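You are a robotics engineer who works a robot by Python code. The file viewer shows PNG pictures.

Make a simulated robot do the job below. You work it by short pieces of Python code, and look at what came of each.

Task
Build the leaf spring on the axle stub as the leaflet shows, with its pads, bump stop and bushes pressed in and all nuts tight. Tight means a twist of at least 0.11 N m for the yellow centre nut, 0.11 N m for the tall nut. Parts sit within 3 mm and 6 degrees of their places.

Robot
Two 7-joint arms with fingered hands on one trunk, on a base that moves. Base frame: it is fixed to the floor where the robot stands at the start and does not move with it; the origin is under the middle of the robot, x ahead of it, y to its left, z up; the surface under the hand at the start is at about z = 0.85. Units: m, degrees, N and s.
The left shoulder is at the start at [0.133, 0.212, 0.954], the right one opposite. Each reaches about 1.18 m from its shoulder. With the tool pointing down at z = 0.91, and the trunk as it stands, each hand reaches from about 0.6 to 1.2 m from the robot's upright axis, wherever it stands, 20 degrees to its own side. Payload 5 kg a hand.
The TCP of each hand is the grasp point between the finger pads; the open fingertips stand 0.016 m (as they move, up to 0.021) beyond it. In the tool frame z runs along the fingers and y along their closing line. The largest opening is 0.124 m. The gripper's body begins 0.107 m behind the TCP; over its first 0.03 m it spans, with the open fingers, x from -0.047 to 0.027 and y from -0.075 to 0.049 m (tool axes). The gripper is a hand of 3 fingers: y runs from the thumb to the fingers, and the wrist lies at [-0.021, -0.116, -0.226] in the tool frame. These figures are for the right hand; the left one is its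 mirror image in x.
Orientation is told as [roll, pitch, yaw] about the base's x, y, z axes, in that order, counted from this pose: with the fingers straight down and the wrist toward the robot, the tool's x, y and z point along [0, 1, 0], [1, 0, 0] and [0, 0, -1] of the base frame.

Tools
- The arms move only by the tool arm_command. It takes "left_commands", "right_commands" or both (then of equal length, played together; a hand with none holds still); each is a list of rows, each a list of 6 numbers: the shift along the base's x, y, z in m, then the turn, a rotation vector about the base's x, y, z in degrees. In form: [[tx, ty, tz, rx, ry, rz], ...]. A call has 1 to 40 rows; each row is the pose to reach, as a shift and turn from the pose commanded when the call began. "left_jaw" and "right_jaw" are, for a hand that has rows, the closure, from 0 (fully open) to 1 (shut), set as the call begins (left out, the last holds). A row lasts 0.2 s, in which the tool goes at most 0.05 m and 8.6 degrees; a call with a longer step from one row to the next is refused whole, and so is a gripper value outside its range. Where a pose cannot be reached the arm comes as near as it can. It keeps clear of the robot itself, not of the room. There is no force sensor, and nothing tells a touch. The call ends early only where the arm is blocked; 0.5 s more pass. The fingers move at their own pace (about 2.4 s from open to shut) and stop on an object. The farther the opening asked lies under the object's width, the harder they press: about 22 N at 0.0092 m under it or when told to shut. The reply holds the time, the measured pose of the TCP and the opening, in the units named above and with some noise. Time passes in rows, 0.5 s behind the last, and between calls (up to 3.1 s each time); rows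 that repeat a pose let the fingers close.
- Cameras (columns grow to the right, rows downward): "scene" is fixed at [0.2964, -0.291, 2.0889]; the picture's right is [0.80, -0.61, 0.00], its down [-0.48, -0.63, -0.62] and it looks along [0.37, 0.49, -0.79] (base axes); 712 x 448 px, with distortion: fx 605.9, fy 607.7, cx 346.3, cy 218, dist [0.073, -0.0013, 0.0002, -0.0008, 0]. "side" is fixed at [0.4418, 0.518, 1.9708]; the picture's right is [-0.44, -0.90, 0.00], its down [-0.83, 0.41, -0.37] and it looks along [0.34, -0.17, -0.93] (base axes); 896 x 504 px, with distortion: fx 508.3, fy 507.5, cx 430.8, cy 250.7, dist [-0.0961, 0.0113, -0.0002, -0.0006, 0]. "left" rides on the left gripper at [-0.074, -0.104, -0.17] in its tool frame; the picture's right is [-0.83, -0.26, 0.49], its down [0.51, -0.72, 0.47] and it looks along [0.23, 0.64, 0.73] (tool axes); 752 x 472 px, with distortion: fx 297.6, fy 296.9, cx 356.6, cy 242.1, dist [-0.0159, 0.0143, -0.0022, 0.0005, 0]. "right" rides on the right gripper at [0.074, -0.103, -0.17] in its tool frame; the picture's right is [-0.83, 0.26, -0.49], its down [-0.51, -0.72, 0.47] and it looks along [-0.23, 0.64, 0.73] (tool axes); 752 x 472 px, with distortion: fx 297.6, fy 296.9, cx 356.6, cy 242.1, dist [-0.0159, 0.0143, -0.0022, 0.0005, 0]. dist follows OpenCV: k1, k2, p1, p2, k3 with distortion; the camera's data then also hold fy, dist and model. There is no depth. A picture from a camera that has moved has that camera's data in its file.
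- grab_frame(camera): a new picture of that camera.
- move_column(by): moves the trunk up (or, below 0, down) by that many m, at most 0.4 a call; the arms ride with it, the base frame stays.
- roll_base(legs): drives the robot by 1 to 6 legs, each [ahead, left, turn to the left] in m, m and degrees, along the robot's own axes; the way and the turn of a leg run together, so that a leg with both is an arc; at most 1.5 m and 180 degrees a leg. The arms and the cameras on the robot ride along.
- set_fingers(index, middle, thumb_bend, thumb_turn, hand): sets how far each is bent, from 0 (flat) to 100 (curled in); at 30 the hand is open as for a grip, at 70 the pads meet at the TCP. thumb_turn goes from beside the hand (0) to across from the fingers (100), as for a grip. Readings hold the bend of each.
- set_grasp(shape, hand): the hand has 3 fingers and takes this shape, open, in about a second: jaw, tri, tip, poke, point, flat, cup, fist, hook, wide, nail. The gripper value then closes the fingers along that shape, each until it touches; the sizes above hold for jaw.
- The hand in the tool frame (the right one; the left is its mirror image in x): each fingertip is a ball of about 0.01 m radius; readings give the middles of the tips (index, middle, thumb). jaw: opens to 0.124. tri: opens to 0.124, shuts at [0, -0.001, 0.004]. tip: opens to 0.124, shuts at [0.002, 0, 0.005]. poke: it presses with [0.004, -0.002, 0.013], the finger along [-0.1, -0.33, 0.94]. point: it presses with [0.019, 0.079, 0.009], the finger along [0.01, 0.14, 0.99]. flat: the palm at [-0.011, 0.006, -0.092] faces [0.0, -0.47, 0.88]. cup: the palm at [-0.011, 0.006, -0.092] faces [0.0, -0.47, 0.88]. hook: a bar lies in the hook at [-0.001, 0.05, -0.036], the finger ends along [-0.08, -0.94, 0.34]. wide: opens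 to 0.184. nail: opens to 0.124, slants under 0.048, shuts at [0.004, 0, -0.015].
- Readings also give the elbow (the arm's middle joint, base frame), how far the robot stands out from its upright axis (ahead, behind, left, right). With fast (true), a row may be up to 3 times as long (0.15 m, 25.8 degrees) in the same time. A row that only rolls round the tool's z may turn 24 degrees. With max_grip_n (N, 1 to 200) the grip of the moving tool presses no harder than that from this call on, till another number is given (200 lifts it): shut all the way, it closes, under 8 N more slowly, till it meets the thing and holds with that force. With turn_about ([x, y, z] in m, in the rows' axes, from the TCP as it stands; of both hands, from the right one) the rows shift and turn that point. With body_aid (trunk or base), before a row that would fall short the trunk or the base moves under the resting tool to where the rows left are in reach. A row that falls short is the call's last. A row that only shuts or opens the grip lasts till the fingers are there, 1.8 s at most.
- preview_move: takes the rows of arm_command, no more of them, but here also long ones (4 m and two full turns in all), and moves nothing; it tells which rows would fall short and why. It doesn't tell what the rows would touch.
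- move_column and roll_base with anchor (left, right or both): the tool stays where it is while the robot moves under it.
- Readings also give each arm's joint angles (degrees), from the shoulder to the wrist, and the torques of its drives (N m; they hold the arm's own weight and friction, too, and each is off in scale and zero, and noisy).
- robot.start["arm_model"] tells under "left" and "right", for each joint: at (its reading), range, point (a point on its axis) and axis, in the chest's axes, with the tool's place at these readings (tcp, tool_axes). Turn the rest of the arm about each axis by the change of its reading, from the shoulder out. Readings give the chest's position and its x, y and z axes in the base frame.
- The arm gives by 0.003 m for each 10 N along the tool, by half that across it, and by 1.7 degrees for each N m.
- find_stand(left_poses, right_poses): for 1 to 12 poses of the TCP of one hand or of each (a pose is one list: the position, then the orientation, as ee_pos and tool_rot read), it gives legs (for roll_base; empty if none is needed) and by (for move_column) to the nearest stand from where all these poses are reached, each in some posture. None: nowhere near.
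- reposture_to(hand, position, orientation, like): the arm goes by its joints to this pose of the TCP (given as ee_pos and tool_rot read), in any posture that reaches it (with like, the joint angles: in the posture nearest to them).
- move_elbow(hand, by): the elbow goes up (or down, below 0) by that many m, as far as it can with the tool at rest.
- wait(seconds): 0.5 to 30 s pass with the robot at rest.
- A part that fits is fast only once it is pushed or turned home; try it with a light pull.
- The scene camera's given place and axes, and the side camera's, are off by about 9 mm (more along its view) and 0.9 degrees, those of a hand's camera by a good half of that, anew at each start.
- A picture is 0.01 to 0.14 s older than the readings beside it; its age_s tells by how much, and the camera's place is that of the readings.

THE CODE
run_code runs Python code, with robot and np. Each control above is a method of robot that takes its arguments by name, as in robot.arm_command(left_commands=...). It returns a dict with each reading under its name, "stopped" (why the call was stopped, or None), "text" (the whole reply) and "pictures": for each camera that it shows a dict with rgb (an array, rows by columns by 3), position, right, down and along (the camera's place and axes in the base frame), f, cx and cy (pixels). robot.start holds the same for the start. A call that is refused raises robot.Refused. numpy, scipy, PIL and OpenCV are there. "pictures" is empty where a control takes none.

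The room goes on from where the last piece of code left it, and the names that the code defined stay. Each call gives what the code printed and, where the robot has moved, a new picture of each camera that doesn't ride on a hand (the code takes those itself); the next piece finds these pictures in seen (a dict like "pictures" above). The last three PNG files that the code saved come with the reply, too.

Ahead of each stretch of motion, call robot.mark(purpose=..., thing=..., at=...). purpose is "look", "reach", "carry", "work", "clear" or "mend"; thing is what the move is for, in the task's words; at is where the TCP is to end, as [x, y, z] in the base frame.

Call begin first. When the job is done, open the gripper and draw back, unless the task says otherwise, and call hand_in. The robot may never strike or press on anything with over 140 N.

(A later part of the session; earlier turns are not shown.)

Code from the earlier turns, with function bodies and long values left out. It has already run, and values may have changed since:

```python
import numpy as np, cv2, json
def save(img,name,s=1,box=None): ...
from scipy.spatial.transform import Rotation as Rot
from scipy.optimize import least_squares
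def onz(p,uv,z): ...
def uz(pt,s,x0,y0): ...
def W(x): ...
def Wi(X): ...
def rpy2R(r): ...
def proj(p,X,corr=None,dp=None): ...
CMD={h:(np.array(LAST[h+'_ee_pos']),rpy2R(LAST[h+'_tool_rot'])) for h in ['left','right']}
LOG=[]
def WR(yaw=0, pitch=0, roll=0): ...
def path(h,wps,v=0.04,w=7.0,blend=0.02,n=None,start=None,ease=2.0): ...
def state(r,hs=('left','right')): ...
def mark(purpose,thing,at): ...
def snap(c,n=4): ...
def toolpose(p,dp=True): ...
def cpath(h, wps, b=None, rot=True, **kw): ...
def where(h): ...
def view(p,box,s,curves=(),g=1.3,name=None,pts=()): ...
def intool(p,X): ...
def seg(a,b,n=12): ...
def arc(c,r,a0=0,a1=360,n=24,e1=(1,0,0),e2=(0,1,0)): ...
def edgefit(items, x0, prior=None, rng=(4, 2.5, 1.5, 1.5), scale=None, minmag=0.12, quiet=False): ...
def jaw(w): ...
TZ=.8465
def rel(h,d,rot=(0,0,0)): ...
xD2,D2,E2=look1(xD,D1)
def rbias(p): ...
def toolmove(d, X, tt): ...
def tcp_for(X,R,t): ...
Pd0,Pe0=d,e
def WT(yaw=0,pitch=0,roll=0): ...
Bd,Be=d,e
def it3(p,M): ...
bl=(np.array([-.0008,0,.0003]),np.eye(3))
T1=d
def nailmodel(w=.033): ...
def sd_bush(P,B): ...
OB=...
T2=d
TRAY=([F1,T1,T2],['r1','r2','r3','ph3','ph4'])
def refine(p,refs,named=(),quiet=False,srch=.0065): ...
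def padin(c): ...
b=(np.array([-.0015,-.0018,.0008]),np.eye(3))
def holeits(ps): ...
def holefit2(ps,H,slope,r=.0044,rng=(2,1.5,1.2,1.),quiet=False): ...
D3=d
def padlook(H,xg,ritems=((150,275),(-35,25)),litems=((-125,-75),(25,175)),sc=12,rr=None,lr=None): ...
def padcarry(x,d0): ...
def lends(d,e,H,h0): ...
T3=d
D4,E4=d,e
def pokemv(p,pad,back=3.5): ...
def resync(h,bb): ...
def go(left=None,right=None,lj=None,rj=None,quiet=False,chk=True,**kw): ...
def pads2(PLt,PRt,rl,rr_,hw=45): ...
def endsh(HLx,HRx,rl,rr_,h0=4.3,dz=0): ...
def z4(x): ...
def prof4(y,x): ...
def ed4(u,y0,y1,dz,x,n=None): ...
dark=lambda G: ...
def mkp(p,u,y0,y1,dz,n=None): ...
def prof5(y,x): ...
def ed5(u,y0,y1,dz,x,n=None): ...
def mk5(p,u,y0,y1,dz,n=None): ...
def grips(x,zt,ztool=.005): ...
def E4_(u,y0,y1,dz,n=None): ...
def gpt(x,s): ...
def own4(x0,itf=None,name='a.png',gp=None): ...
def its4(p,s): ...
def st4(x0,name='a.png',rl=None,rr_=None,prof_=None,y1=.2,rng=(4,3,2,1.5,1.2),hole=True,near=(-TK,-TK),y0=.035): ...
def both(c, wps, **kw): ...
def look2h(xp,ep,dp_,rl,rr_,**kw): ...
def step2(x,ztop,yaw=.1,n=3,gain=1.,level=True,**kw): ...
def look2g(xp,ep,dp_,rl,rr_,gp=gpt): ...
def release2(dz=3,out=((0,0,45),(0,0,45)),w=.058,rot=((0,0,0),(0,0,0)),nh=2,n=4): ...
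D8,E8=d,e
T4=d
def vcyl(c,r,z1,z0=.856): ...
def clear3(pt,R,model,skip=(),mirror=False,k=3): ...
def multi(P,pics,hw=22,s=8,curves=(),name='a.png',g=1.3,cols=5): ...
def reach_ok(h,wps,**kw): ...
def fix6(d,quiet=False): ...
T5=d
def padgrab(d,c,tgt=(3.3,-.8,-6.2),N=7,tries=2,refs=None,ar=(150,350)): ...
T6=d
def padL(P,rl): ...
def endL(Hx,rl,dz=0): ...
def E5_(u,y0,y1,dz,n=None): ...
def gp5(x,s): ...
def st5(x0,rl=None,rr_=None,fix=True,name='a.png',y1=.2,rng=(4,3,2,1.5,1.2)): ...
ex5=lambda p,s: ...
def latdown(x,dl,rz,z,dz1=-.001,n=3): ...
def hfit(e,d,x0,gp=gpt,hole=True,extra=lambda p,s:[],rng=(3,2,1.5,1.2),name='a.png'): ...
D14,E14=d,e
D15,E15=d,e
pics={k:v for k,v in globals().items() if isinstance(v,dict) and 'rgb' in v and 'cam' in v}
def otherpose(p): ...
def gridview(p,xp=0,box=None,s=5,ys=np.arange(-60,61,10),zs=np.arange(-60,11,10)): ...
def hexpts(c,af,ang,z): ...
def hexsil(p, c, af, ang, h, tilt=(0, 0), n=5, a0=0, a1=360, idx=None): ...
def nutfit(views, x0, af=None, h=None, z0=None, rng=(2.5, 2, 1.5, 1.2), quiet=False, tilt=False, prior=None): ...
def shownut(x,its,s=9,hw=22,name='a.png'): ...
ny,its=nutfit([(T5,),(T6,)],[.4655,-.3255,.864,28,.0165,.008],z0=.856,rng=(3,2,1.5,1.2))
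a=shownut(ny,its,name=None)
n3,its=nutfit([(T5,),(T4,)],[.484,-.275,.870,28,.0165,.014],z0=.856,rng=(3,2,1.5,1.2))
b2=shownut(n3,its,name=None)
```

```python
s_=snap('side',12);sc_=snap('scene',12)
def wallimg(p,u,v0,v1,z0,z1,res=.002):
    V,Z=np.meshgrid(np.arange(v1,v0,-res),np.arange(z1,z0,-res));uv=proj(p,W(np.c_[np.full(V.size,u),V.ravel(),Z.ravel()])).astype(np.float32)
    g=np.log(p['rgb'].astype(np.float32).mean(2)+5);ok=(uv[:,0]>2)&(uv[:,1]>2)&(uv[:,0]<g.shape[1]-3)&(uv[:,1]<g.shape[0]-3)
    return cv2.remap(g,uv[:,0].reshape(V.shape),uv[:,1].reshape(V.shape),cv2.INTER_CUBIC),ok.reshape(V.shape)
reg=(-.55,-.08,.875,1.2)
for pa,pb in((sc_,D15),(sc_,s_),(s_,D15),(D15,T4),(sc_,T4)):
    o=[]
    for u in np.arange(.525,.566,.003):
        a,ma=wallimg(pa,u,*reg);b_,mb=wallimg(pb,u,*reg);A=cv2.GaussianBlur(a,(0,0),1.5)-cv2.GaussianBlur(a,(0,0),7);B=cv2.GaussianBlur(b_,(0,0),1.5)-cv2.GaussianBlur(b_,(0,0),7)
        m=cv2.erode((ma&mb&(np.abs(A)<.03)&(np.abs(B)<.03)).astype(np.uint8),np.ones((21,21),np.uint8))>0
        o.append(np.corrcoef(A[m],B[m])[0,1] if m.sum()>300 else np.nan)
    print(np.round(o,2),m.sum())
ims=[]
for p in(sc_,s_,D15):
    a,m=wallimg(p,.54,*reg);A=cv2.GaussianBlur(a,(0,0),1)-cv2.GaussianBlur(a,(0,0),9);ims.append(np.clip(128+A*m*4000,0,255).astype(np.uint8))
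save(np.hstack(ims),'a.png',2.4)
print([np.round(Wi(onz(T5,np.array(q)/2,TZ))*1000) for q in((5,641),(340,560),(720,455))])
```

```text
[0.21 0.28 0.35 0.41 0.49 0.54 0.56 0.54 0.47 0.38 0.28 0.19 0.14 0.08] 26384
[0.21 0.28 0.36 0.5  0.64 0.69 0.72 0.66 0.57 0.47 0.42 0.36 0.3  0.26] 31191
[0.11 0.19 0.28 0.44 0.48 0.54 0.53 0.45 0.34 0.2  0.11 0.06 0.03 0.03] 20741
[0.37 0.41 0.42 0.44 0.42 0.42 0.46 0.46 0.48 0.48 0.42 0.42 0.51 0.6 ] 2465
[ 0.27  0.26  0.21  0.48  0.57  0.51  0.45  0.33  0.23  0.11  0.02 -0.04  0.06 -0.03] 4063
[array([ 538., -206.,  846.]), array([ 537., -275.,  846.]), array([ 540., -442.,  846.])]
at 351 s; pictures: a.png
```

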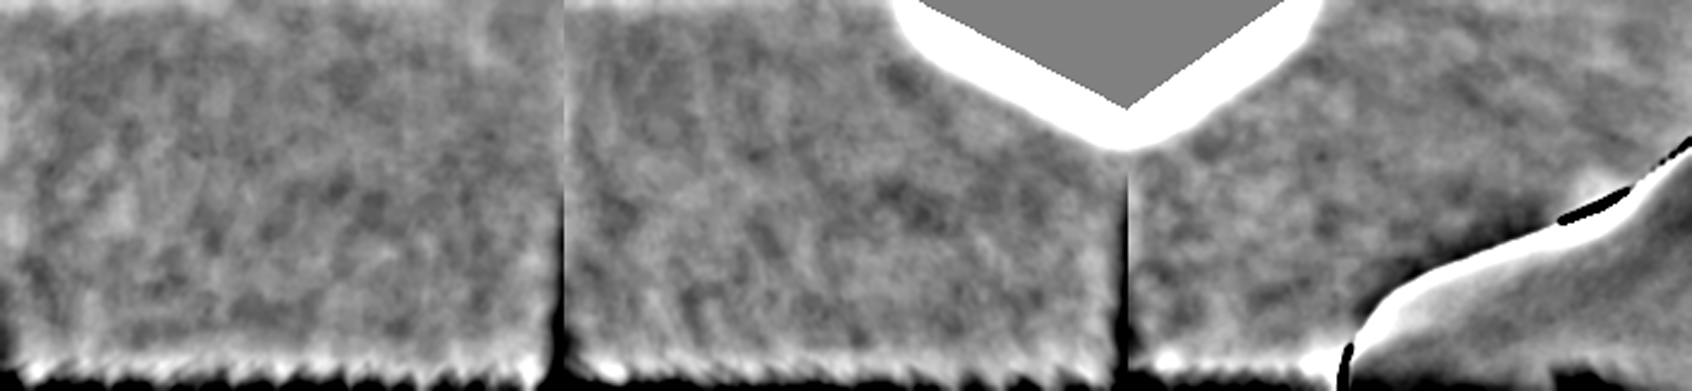

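```python
OB['wall']=lambda P:.541-P[:,0]
OB.pop('pad6',None)
n1,i1=nutfit([(T1,),(T2,),(T4,)],[.365,-.113,.869,10,.0168,.013],z0=.856,rng=(4,3,1.5,1.2));a=shownut(n1,i1,name=None,s=7,hw=28)
n2,i2=nutfit([(T1,),(T2,),(T4,)],[.323,-.148,.869,10,.0168,.013],z0=.856,rng=(4,3,1.5,1.2));b2=shownut(n2,i2,name=None,s=7,hw=28)
save(np.vstack([a,b2]),'a.png')
OB['ny']=vcyl(ny,.0097,.8618);OB['n3']=vcyl(n3,.0097,.869)
for yw in(-5,0,5,10):
  for pt_ in(-3,-5):
    R=WT(yw,pt_);tp=tcp_for(ny[:3],R,[.0033,-.001,-.0063]);print(yw,pt_,clear3(tp,R,nailmodel(.017),skip=('ny',),k=4),reach_ok('right',[([.25,-.25,1.02],WR(0)),(tp+[-.02,0,.07],R),(tp+[.004,0,-.003],R)]))
```

```text
nut [ 365.2 -112.7  869.5] ang 52.9 af,h [16.3 13.5] []
nut [ 323.5 -148.5  869.1] ang 22.9 af,h [16.5 13.1] []
-5 -3 [('r4', 3.3), ('r5', 3.5), ('wall', 8.1), ('n4', 9.0)] ok
-5 -5 [('r4', 3.0), ('r5', 3.1), ('n4', 8.1), ('wall', 9.3)] ok
0 -3 [('r5', 2.2), ('r4', 4.7), ('n4', 6.3), ('wall', 8.2)] ok
0 -5 [('r5', 1.8), ('r4', 4.3), ('n4', 5.2), ('wall', 9.3)] ok
5 -3 [('r5', 1.0), ('n4', 3.9), ('r4', 6.0), ('wall', 7.9)] ok
5 -5 [('r5', 0.6), ('n4', 2.7), ('r4', 5.8), ('wall', 9.5)] ok
10 -3 [('r5', -0.1), ('n4', 2.1), ('wall', 6.7), ('r4', 7.5)] ok
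10 -5 [('r5', -0.6), ('n4', 0.6), ('r4', 7.2), ('wall', 8.4)] ok
at 351 s; pictures: scene, side, a.png
```

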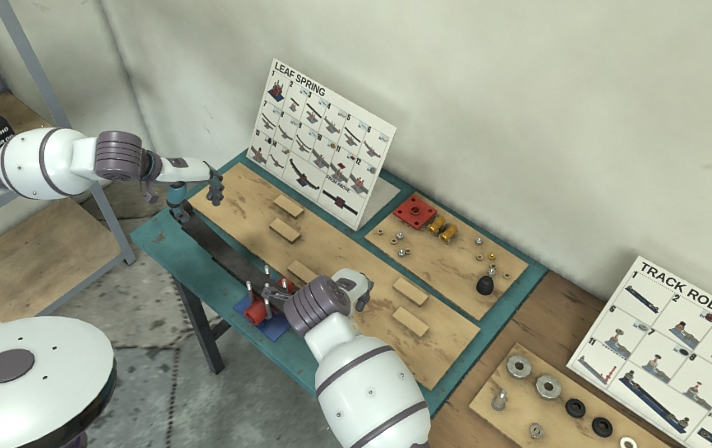

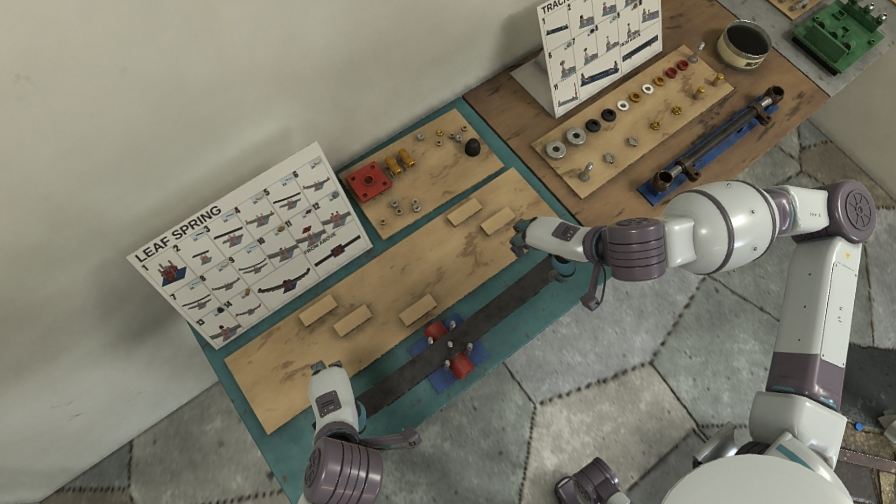

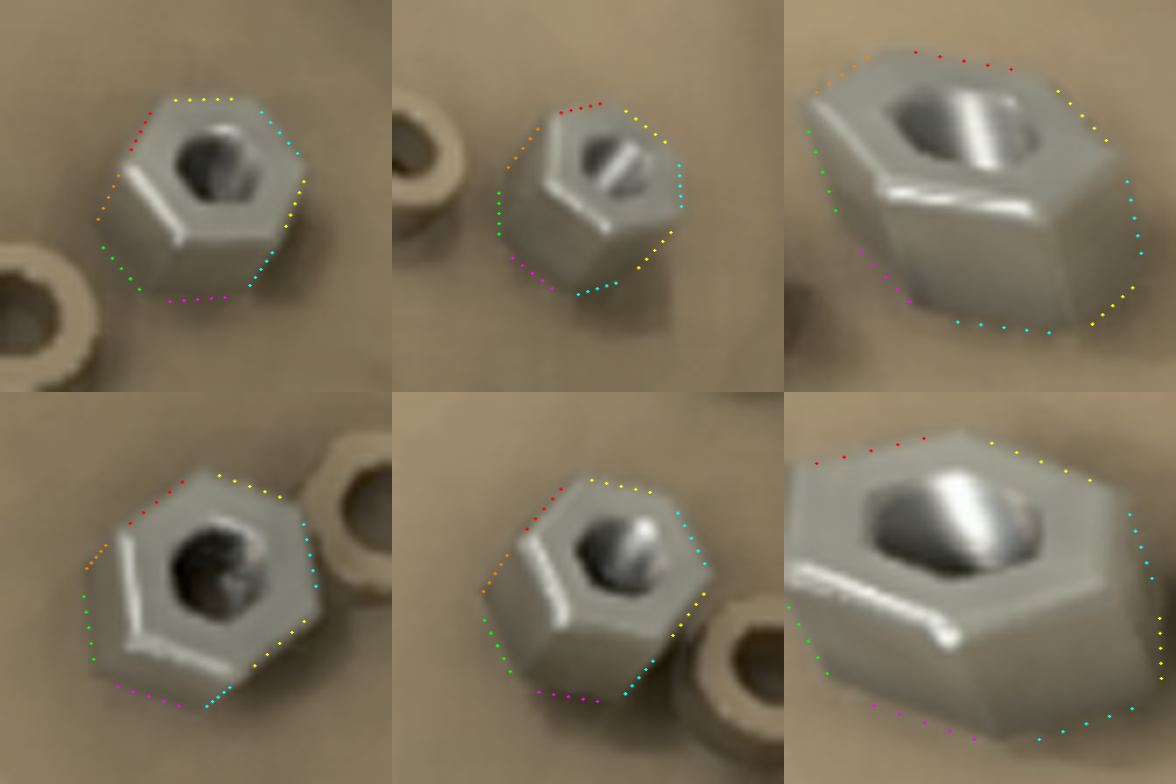

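```python
Rg=WT(-2,-4);tg=tcp_for(ny[:3],Rg,[.0033,-.001,.015])+[-.004,.001,0]
mark('reach','yellow centre nut',tg+[.004,0,-.021])
LAST=robot.set_grasp(shape='nail',hand='right')
rr=cpath('right',[([.2,-.26,1.03],WR(4)),(tg+[-.03,.012,.075],Rg),(tg,Rg)],b=b,v=.04,blend=.04,ease=3)
OBSL=(np.array([.125,.11,.995]),WT(-75,-35))
ll=cpath('left',[([.075,.17,1.04],WT(-40,-14)),OBSL],b=bl,n=len(rr),ease=3,blend=.04)
r=go(left=ll,right=rr,rj=jaw(.018))
d=snap('right',8);refine(d,[T5,T4,T3],[]);e=snap('left',8);refine(e,[E15,E14,E8,E4],['uNL','uFL'])
x,its=nutfit([(d,)],ny,af=.0165,z0=.856);print(intool(d,W(x[:3]))*1000)
save(np.vstack([d['rgb'],e['rgb']]),'b.png',1.4);shownut(x,its,s=14,hw=30);
```

```text
left t 356.5 at [124.9 110.8 995.2] err [-0.9  0.8  0.5] [-0.21  0.03 -0.01] w 0.0577 bend [51.0, 51.0, 51.0, 100.0] elb [-0.28  0.55  1.03]
right t 356.5 at [ 462.  -330.   875.8] err [-2.8 -4.3  0.2] [0.21 0.19 0.16] w 0.0185 bend [72.0, 93.0, 50.0, 100.0] elb [-0.09 -0.48  1.09]
   left joints allow a turn about the tool's z of [140.0, -40.0]
   right joints allow a turn about the tool's z of [70.0, -40.0]
right refined n 10 / 10 dp [ 1.7  0.  -0.3] [ 0.02 -0.04  0.  ] med res 0.26
left refined n 38 / 39 dp [-0.6  2.5 -0.5] [ 0.04  0.04 -0.05] med res 0.07
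nut [ 466.7 -325.3  863.3] ang 5.1 af,h [16.5  7.3] []
[ 5.0597  2.4633 12.7757]
at 357 s; pictures: scene, side, b.png, a.png
```

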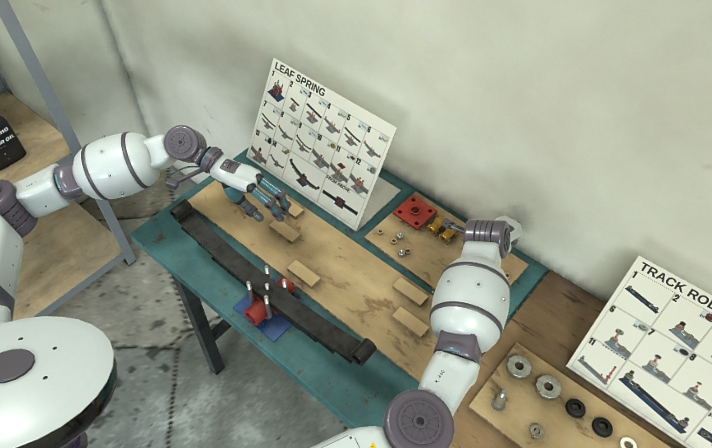

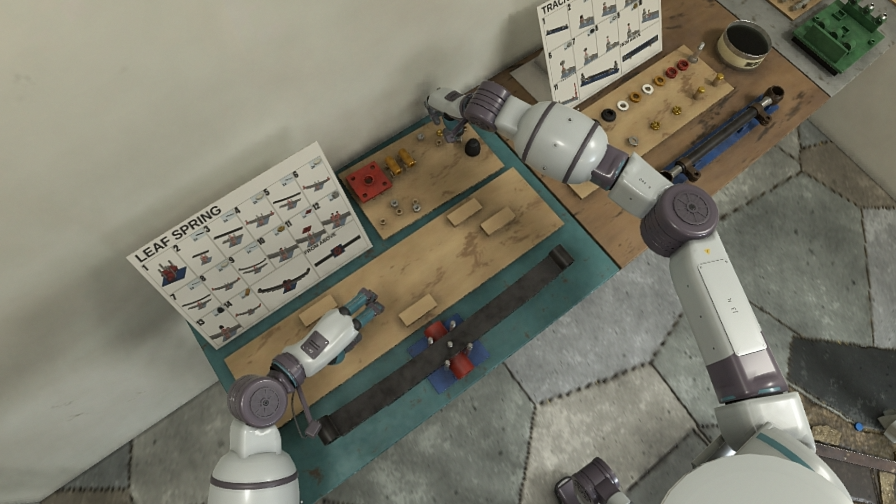

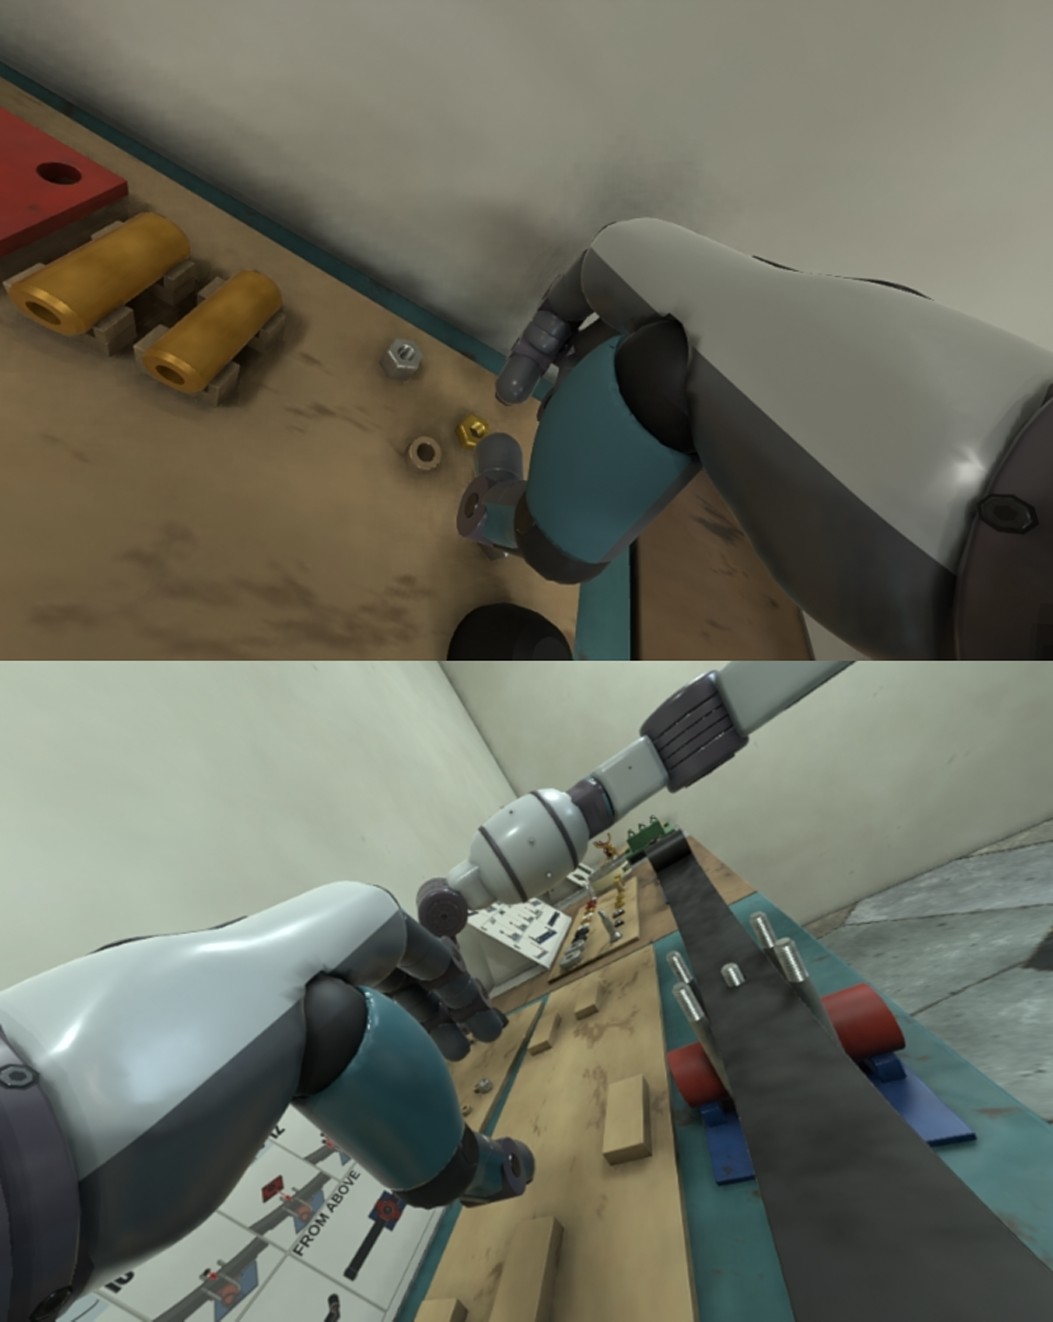

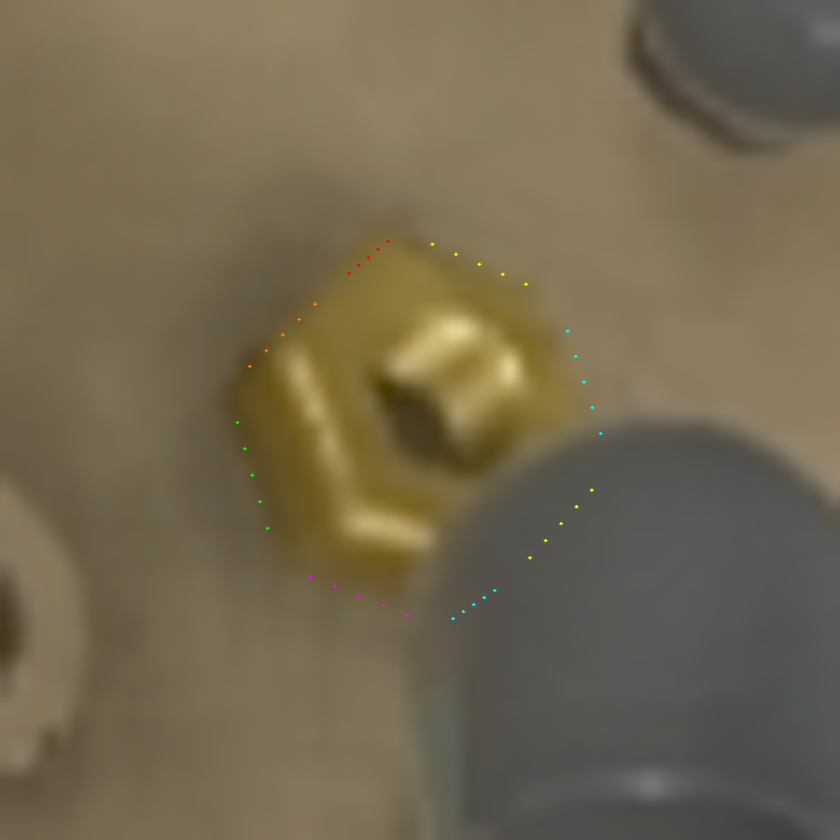

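```python
T7=d;E16=e
ny,its=nutfit([(T5,),(T6,),(d,(95,370))],np.r_[x[:3],8,.0165,.0075],z0=.856);shownut(ny,its,s=12,hw=22,name='b.png')
def nutin(d,x0,ar=((95,350),),quiet=True):
    x,its=nutfit([(d,*ar)],x0,af=x0[4],h=x0[5],z0=x0[2]-x0[5],quiet=quiet,rng=(2.5,2,1.5,1.2));t=intool(d,W(x[:3]))*1000;print('nl',d.get('nl'),'nut',np.round(x[:3]*1000,1),round(x[3],1),'in tool',np.round(t,1));return x,its,t
mv=toolmove(d,ny[:3],[3.3,-1,-6.5]);print(mv)
r=go(right=path('right',[rel('right',np.r_[mv[:2],mv[2]*.3]),rel('right',mv)],n=4,ease=1,blend=.004),quiet=True)
d=snap('right',8);refine(d,[T7,T5],[]);x,its,t=nutin(d,ny);shownut(x,its,s=12,hw=36);
```

```text
nut [ 467.4 -325.3  861.6] ang 9.1 af,h [16.8  6.1] []
[  5.5967   1.7285 -20.6423]
right refined n 10 / 10 dp [ 0.9 -0.7 -1. ] [-0.01 -0.02 -0.02] med res 0.36
nl 10 nut [ 466.6 -326.5  861.6] 27.0 in tool [ 0.5 -1.9 -1.9]
at 358 s; pictures: scene, side, b.png, a.png
```

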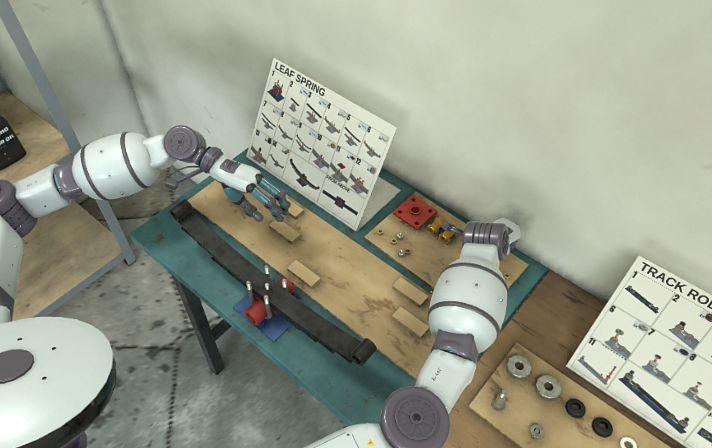

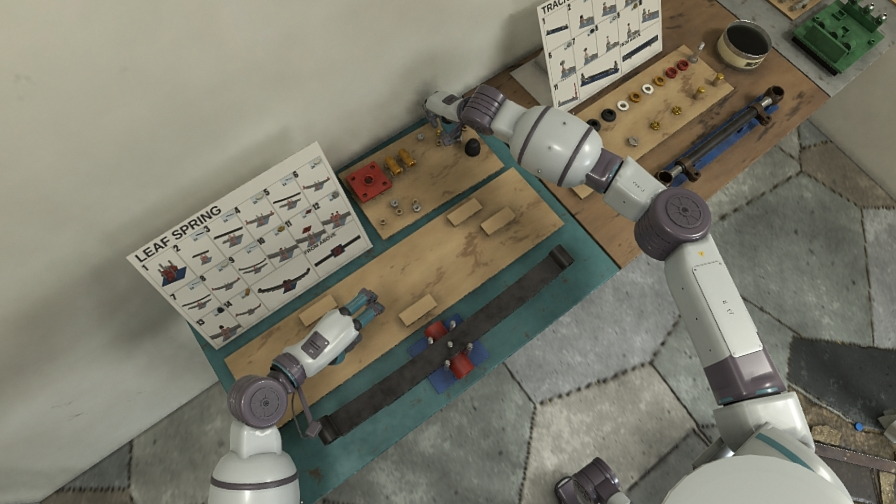

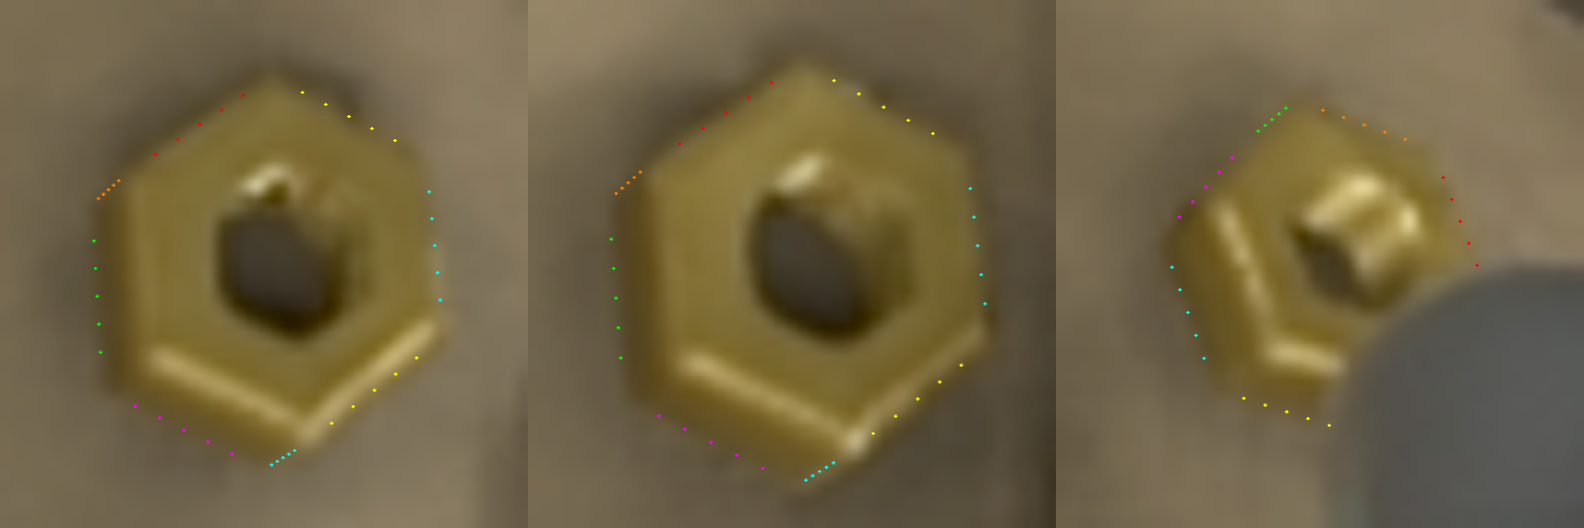

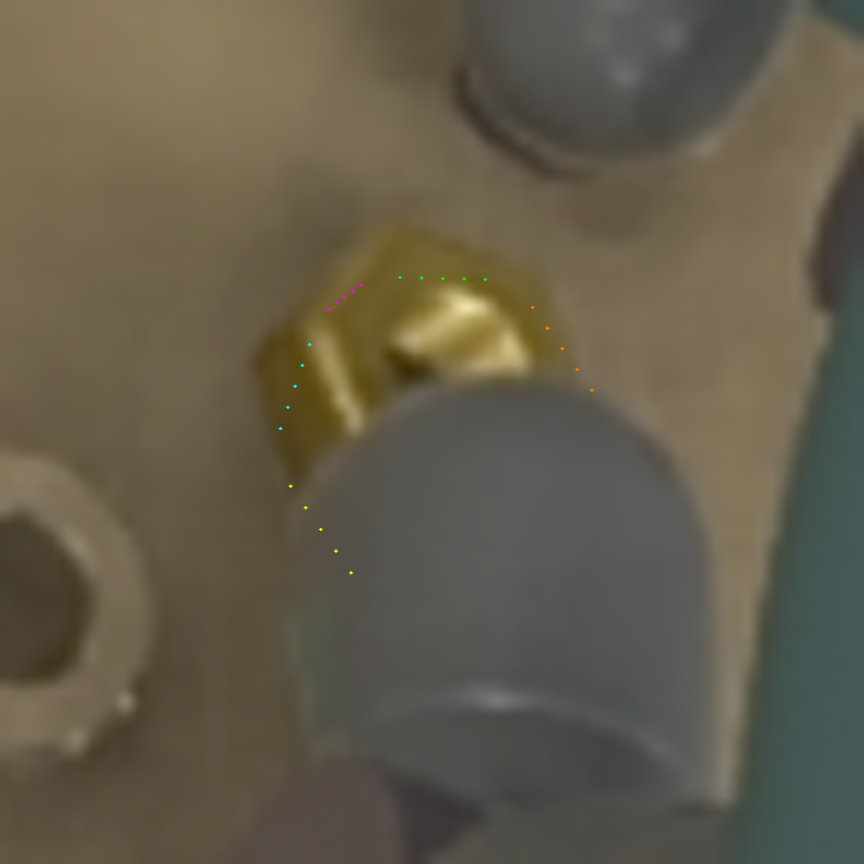

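```python
state(LAST,['right']);print([(l[1]['clock'],l[1]['right_joint torques']) for l in LOG[-2:]],LAST['right_fingertips']);print(rbias(d)[0],intool(d,W(ny[:3]))*1000)
s_=snap('side',6);sc_=snap('scene',6)
pos,R=toolpose(d)
a=multi(ny[:3],[s_],hw=28,s=14,name=None,curves=[W(hexpts(ny,.0168,9,ny[2])),W(arc([.4434,-.304,.862],.0077)),W(arc([.4424,-.3438,.862],.0077)),W(arc([.422,-.352,.869],.0095))])
b2=multi(ny[:3],[d],hw=56,s=7,name=None,curves=[W(hexpts(ny,.0168,9,ny[2])),W(arc([.4434,-.304,.862],.0077)),W(arc([.4424,-.3438,.862],.0077))])
save(np.hstack([a,b2]),'a.png')
```

```text
right t 357.8 at [ 467.5 -327.3  859.2] err [-2.8 -3.3  4.2] [0.31 0.19 0.16] w 0.0196 bend [72.0, 93.0, 50.0, 100.0] elb [-0.09 -0.47  1.08]
   right joints allow a turn about the tool's z of [70.0, -40.0]
[(356.5, [48.04, 2.79, 17.61, -3.46, -0.45, 0.84, -0.4]), (357.8, [42.43, 3.07, 14.28, -3.28, -0.18, 0.19, -0.48])] [[0.0051, 0.0187, -0.0152], [-0.0135, -0.004, -0.0561], [0.0032, -0.0176, -0.018]]
[-0.0017 -0.003   0.0049] [ 1.7359 -1.1054 -1.8191]
at 358 s; pictures: a.png
```

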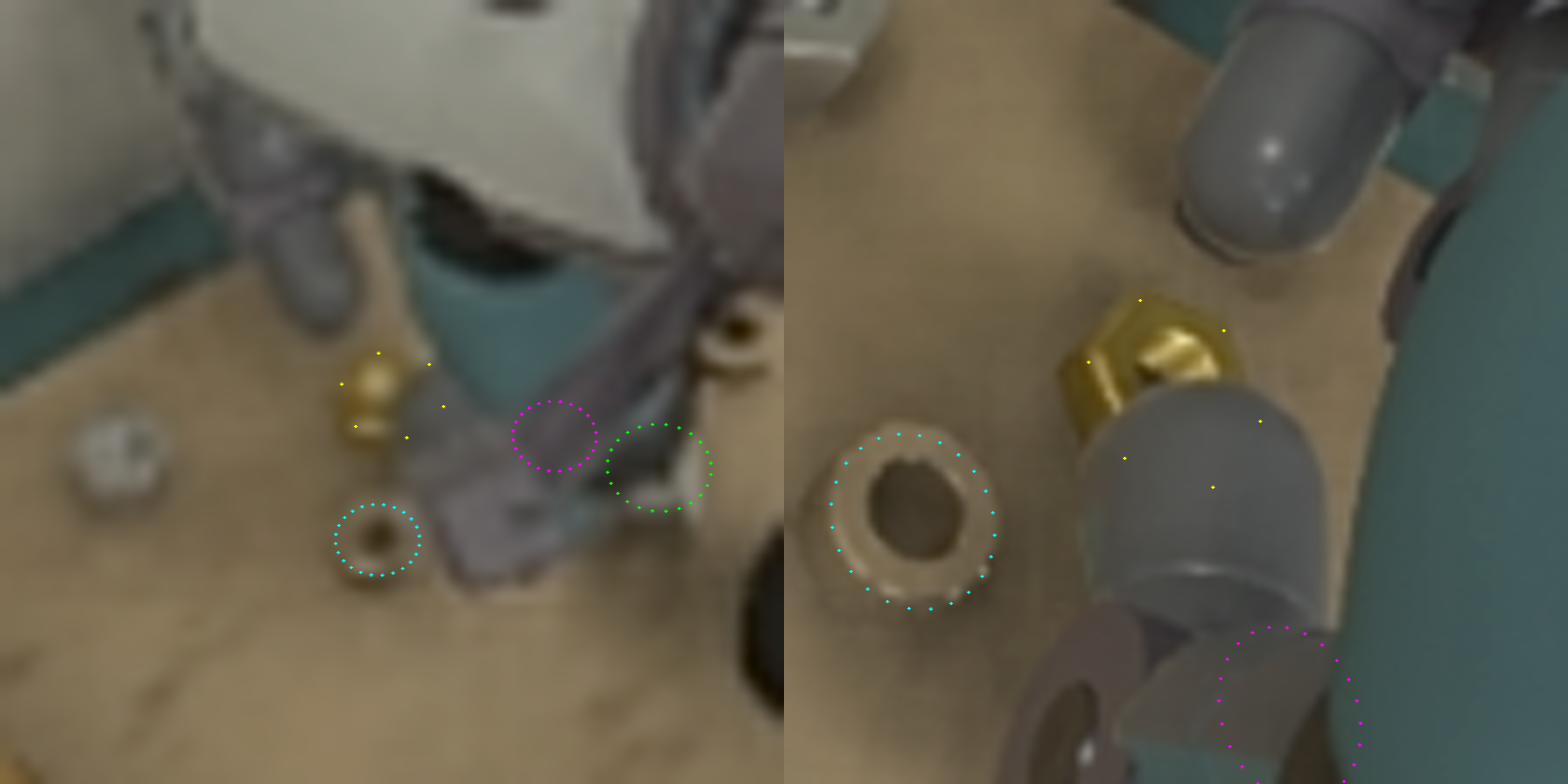

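```python
mark('mend','yellow centre nut',Wi(CMD['right'][0]))
mv=toolmove(d,ny[:3],[3.3,2.2,-6.5]);print(mv)
mv[2]=0
r=go(right=path('right',[rel('right',[0,0,6]),rel('right',[mv[0],mv[1],6]),rel('right',mv)],n=5,ease=.5,blend=.002))
d=snap('right',8);refine(d,[T7,T5],[]);print(intool(d,W(ny[:3]))*1000,r['right_joint torques'],r['right_fingertips'])
multi(ny[:3],[d],hw=40,s=10,curves=[W(hexpts(ny,.0168,9,ny[2])),W(arc([.4434,-.304,.862],.0077))]);
```

```text
[-3.0183 -1.4391 -4.9094]
right t 359.3 at [ 467.4 -327.2  854.6] err [ 0.  -1.8 -0.4] [0.31 0.29 0.16] w 0.0202 bend [72.0, 93.0, 50.0, 100.0] elb [-0.09 -0.48  1.08]
   right joints allow a turn about the tool's z of [70.0, -40.0]
right refined n 9 / 10 dp [ 1.1 -1.3 -0.6] [-0.01 -0.03 -0.01] med res 0.21
[ 3.327   1.0987 -6.7717] [47.69, 3.7, 16.65, -3.55, -0.65, 0.83, -0.36] [[0.0051, 0.0187, -0.0152], [-0.0135, -0.004, -0.0561], [0.0023, -0.0202, -0.0169]]
at 359 s; pictures: scene, side, a.png
```

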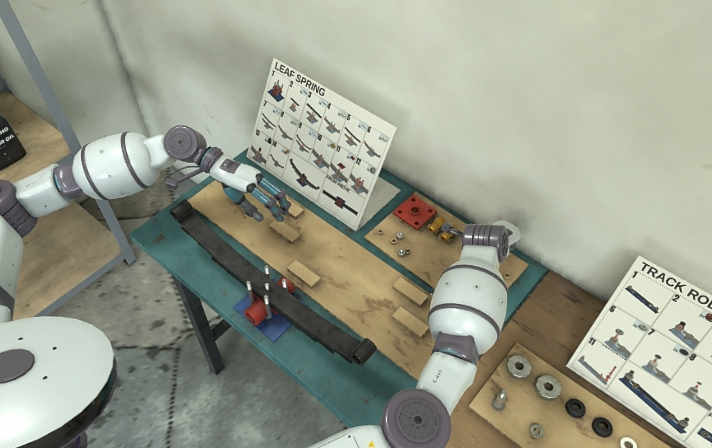

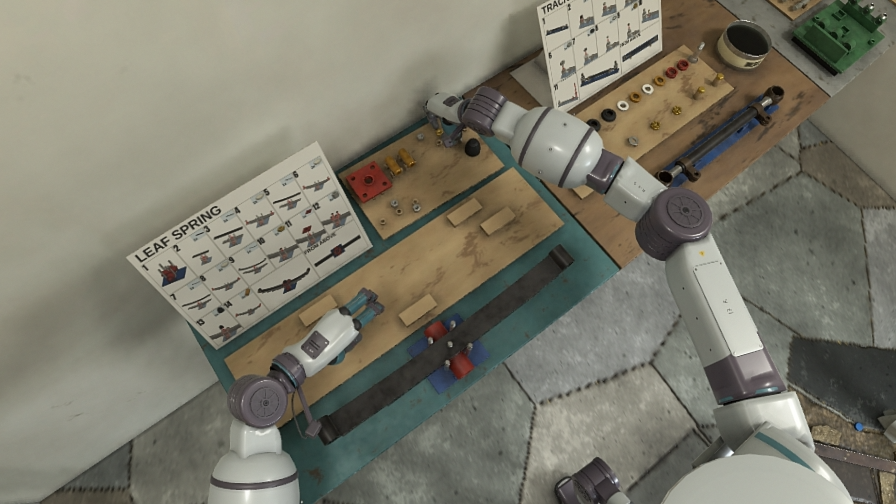

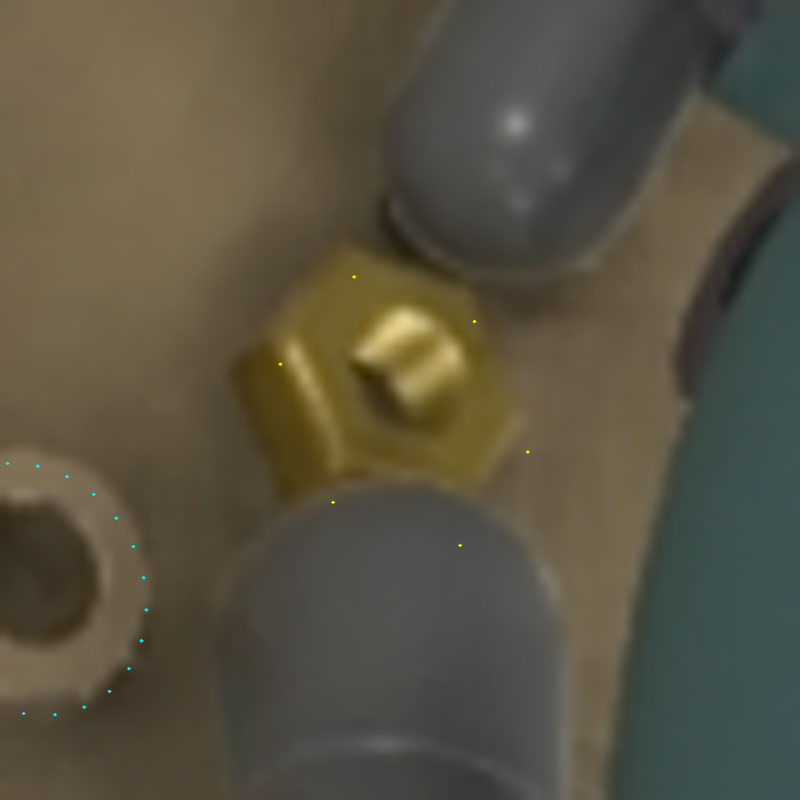

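```python
c=np.round(proj(d,W(ny[:3])));px=lambda q:uz(q,10,c[0]-40,c[1]-40)
top=[px(q) for q in((345,240),(468,285),(527,417),(345,472),(282,337))];bot=[px(q) for q in((229,372),(283,505))]
def f(x):
    V=hexpts(x[:2],x[4],x[3],x[2]);B=V-[0,0,x[2]-.856];uv=proj(d,W(V));ub=proj(d,W(B))
    return np.r_[np.concatenate([uv[np.argmin(np.linalg.norm(uv-q,axis=1))]-q for q in top]),np.concatenate([ub[np.argmin(np.linalg.norm(ub-q,axis=1))]-q for q in bot])]
s=least_squares(f,[.468,-.325,.863,9,.0165],x_scale=[1e-3,1e-3,1e-3,1,1e-3]);print(s.x*[1e3,1e3,1e3,1,1e3],np.abs(s.fun).max(),intool(d,W(s.x[:3]))*1000)
```

```text
[ 469.0425 -324.1348  862.7892   11.5897   16.7818] 0.731604545959101 [ 4.503   2.7592 -7.8341]
at 359 s; pictures: none, as the robot has not moved
```

```python
ny=np.r_[s.x[:3],s.x[3],.0167,.0068]
mark('reach','yellow centre nut',Wi(CMD['right'][0]))
a=path('right',[rel('right',[0,.6,1.2])],n=1,ease=.5)
r=go(right=a*4,rj=1.,max_grip_n=7);print(r['right_fingertips'],r['right_joint torques'])
d=snap('right',8);refine(d,[T7,T5],[]);T8=d
multi(ny[:3],[d],hw=40,s=10,curves=[W(hexpts(ny,.0168,ny[3],ny[2]))]);
```

```text
right t 360.6 at [ 466.9 -327.8  856.6] err [-0.5 -3.   0.4] [0.2  0.09 0.16] w 0.013 bend [74.0, 97.0, 50.0, 100.0] elb [-0.09 -0.47  1.08]
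   right joints allow a turn about the tool's z of [70.0, -40.0]
[[0.0056, 0.0159, -0.0156], [-0.0134, -0.0055, -0.0641], [0.0035, -0.018, -0.0173]] [47.33, 3.46, 15.97, -3.27, -0.36, 0.62, -0.38]
right refined n 10 / 11 dp [ 1.5 -0.7 -1. ] [ 0.   -0.03 -0.02] med res 0.23
at 361 s; pictures: scene, side, a.png
```

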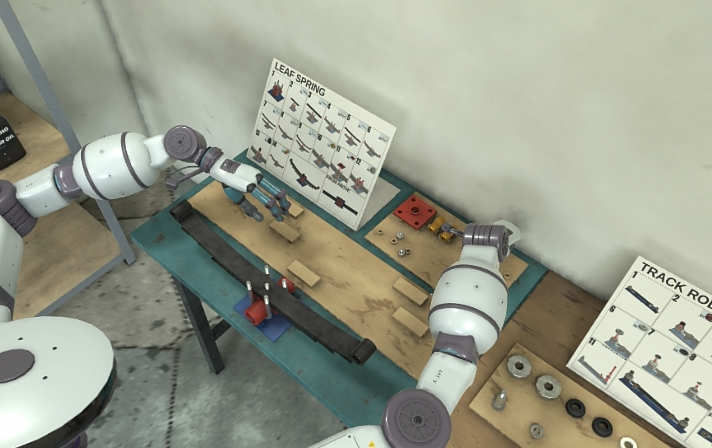

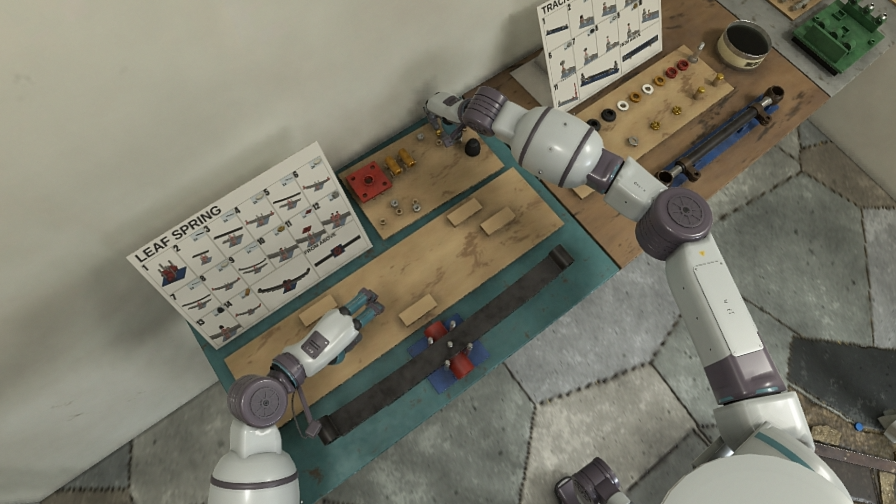

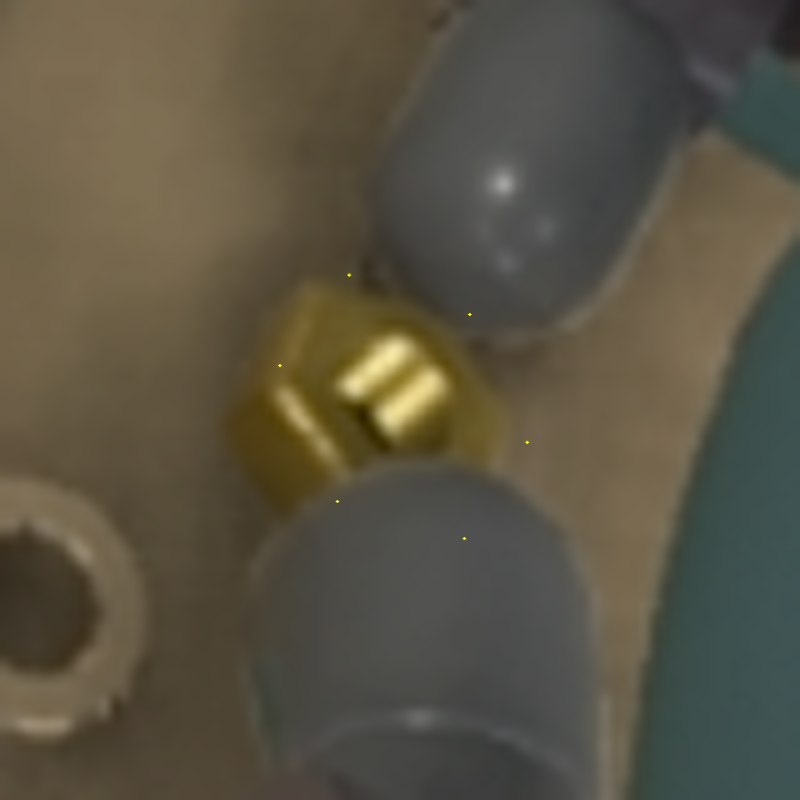

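```python
def hexV(x,af,h):
    V=np.vstack([hexpts([0,0],af,x[3],0),hexpts([0,0],af,x[3],-h)]);return W(x[:3]+V@Rot.from_rotvec(np.radians([x[4],x[5],0])).as_matrix().T)
def cornerfit(obs,x0,af=.0167,h=.0068,prior=None):
    def f(x):
        X=hexV(x,af,h);o=[]
        for p,top,bot in obs:
            uv=proj(p,X)
            o+=[uv[:6][np.argmin(np.linalg.norm(uv[:6]-q,axis=1))]-q for q in top]+[uv[6:][np.argmin(np.linalg.norm(uv[6:]-q,axis=1))]-q for q in bot]
        return np.r_[np.concatenate(o)/.4,prior(x) if prior else []]
    s=least_squares(f,x0,x_scale=[1e-3]*3+[1]*3);print(np.round(s.x*[1e3,1e3,1e3,1,1,1],1),'res',round(np.abs(s.fun).max()*.4,2));return s.x
c=np.round(proj(d,W(ny[:3])));px=lambda q:uz(q,10,c[0]-40,c[1]-40)
top=[px(q) for q in((312,279),(427,303),(509,408),(348,474),(275,380))];bot=[px(q) for q in((224,423),(283,519))]
xn=cornerfit([(d,top,bot)],np.r_[.467,-.324,.863,5,0,10],prior=lambda x:[(x[2]-.8635)/.001]);print(intool(d,W(xn[:3]))*1000)
multi(ny[:3],[d],hw=40,s=10,curves=[hexV(xn,.0167,.0068)]);
```

```text
[ 470.5 -323.3  861.6   18.1   -2.3   11.2] res 1.82
[ 5.2872  3.9467 -5.0383]
at 361 s; pictures: a.png
```

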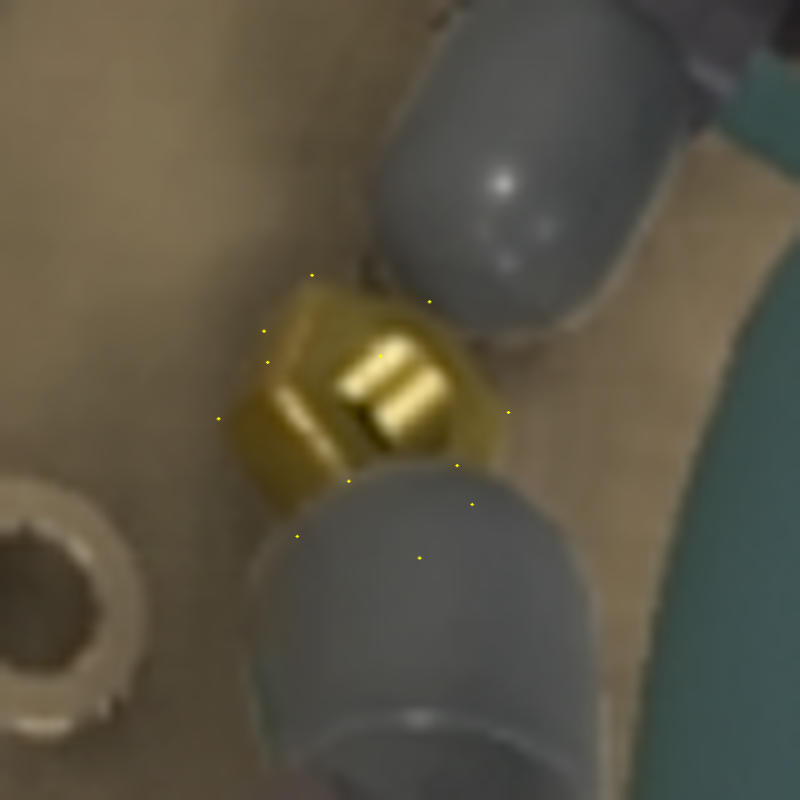

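```python
for t0 in((0,25),(10,20),(-15,20),(15,0),(0,-20),(20,30)):
    for a0 in(0,20,40): xn=cornerfit([(d,top,bot)],np.r_[.467,-.324,.863,a0,*t0],af=.0165,h=.0068,prior=lambda x:[(x[2]-.8635)/.001]) if a0==20 else None
s_=snap('side',8);sc_=snap('scene',8)
save(np.hstack([multi(ny[:3],[s_],hw=16,s=22,name=None),multi(ny[:3],[d],hw=22,s=16,name=None,g=1.6)]),'a.png')
```

```text
[ 470.3 -323.2  861.8   18.1   -2.4   10.6] res 1.74
[ 470.3 -323.2  861.8   18.1   -2.4   10.6] res 1.74
[ 468.3 -322.7  864.3   24.4  -18.1   24.3] res 4.28
[ 470.3 -323.2  861.8   18.1   -2.4   10.6] res 1.74
[ 470.3 -323.2  861.8   18.1   -2.4   10.6] res 1.74
[ 470.3 -323.2  861.8   18.1   -2.4   10.6] res 1.74
at 361 s; pictures: a.png
```

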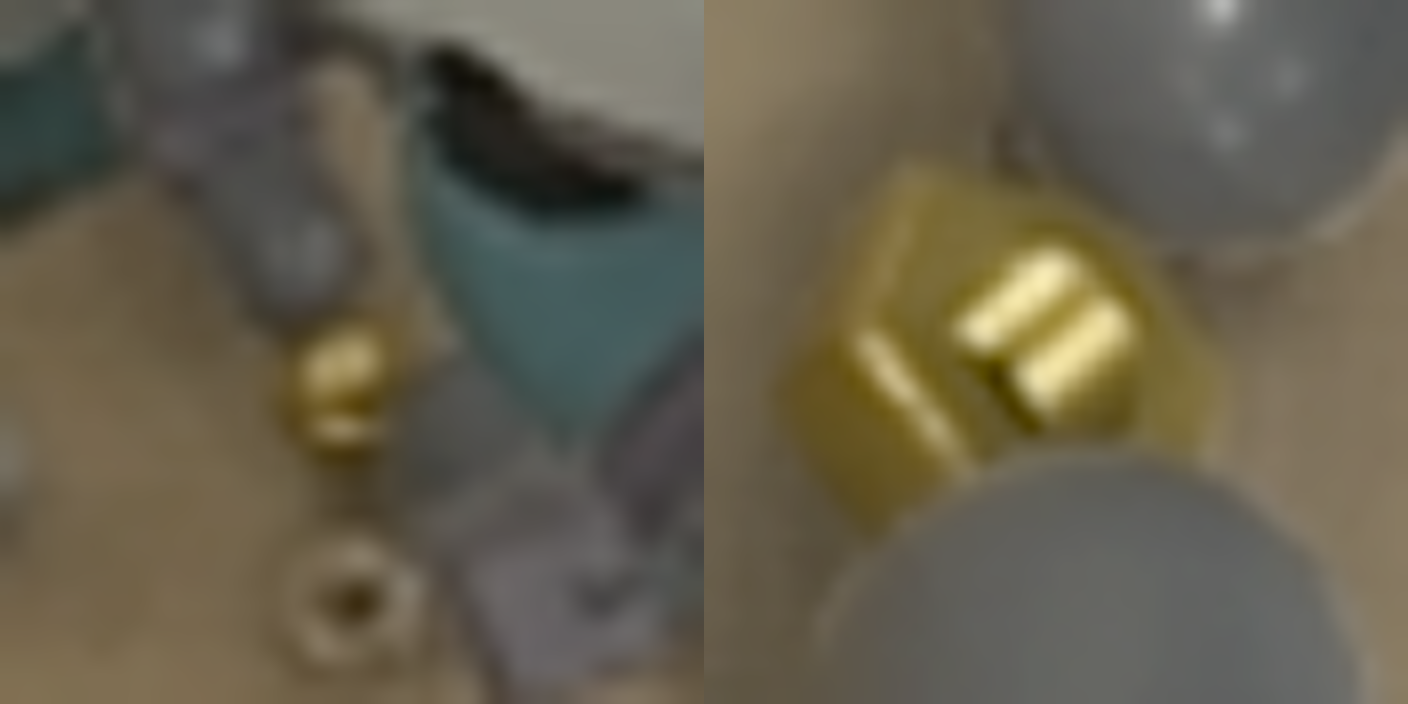

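```python
d=snap('right',8); refine(d,[T7,T5,T4,T3]+list(TRAY[0]) if isinstance(TRAY[0],(list,tuple)) else [T7,T5,T4,T3,TRAY[0]])
save(d['rgb'],'b.png')
c=proj(d,W([.469,-.324,.860])); print(c)
view(d,(c[0]-45,c[1]-40,c[0]+45,c[1]+40),11,name='a.png',g=1.3)
s_=snap('side',8); save(s_['rgb'],'c.png')
state(LAST); where('right')
print(LAST.keys())
print(OB.keys())
```

```text
right refined n 13 / 14 dp [ 1.5 -0.7 -1.1] [-0.01 -0.02  0.  ] med res 0.15
[352.9465 300.534 ]
left t 360.6 at [125.2 110.4 993.6] err [-0.6  0.4 -1.1] [-0.02  0.08 -0.11] w 0.0577 bend [51.0, 51.0, 51.0, 100.0] elb [-0.28  0.55  1.03]
right t 360.6 at [ 466.9 -327.8  856.6] err [-0.5 -3.   0.4] [0.2  0.09 0.16] w 0.013 bend [74.0, 97.0, 50.0, 100.0] elb [-0.09 -0.47  1.08]
   right joints allow a turn about the tool's z of [70.0, -40.0]
right true [ 465.2 -327.7  857.2] rpy [ 0.22 -3.97 -1.9 ] off cmd [-2.1 -2.9  1. ]
dict_keys(['stopped', 'text', 'clock', 'left_ee_pos', 'left_tool_rot', 'left_gripper_width', 'left_shape', 'left_bend', 'left_fingertips', 'left_joint angles', 'left_joint torques', 'left_elbow', 'right_ee_pos', 'right_tool_rot', 'right_gripper_width', 'right_shape', 'right_bend', 'right_fingertips', 'right_joint angles', 'right_joint torques', 'right_elbow', "right joints allow a turn about the tool's z of", 'trunk travel left (down, up)', 'robot x, y, heading', 'stands out', 'chest position', 'chest axes', 'pictures'])
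dict_keys(['bush1', 'bush2', 'cr1', 'cr2', 'plate', 'n1', 'n2', 'n3', 'n4', 'ny', 'stop', 'wall', 'r1', 'r2', 'r3', 'r4', 'r5', 'r6'])
at 361 s; pictures: b.png, a.png, c.png
```

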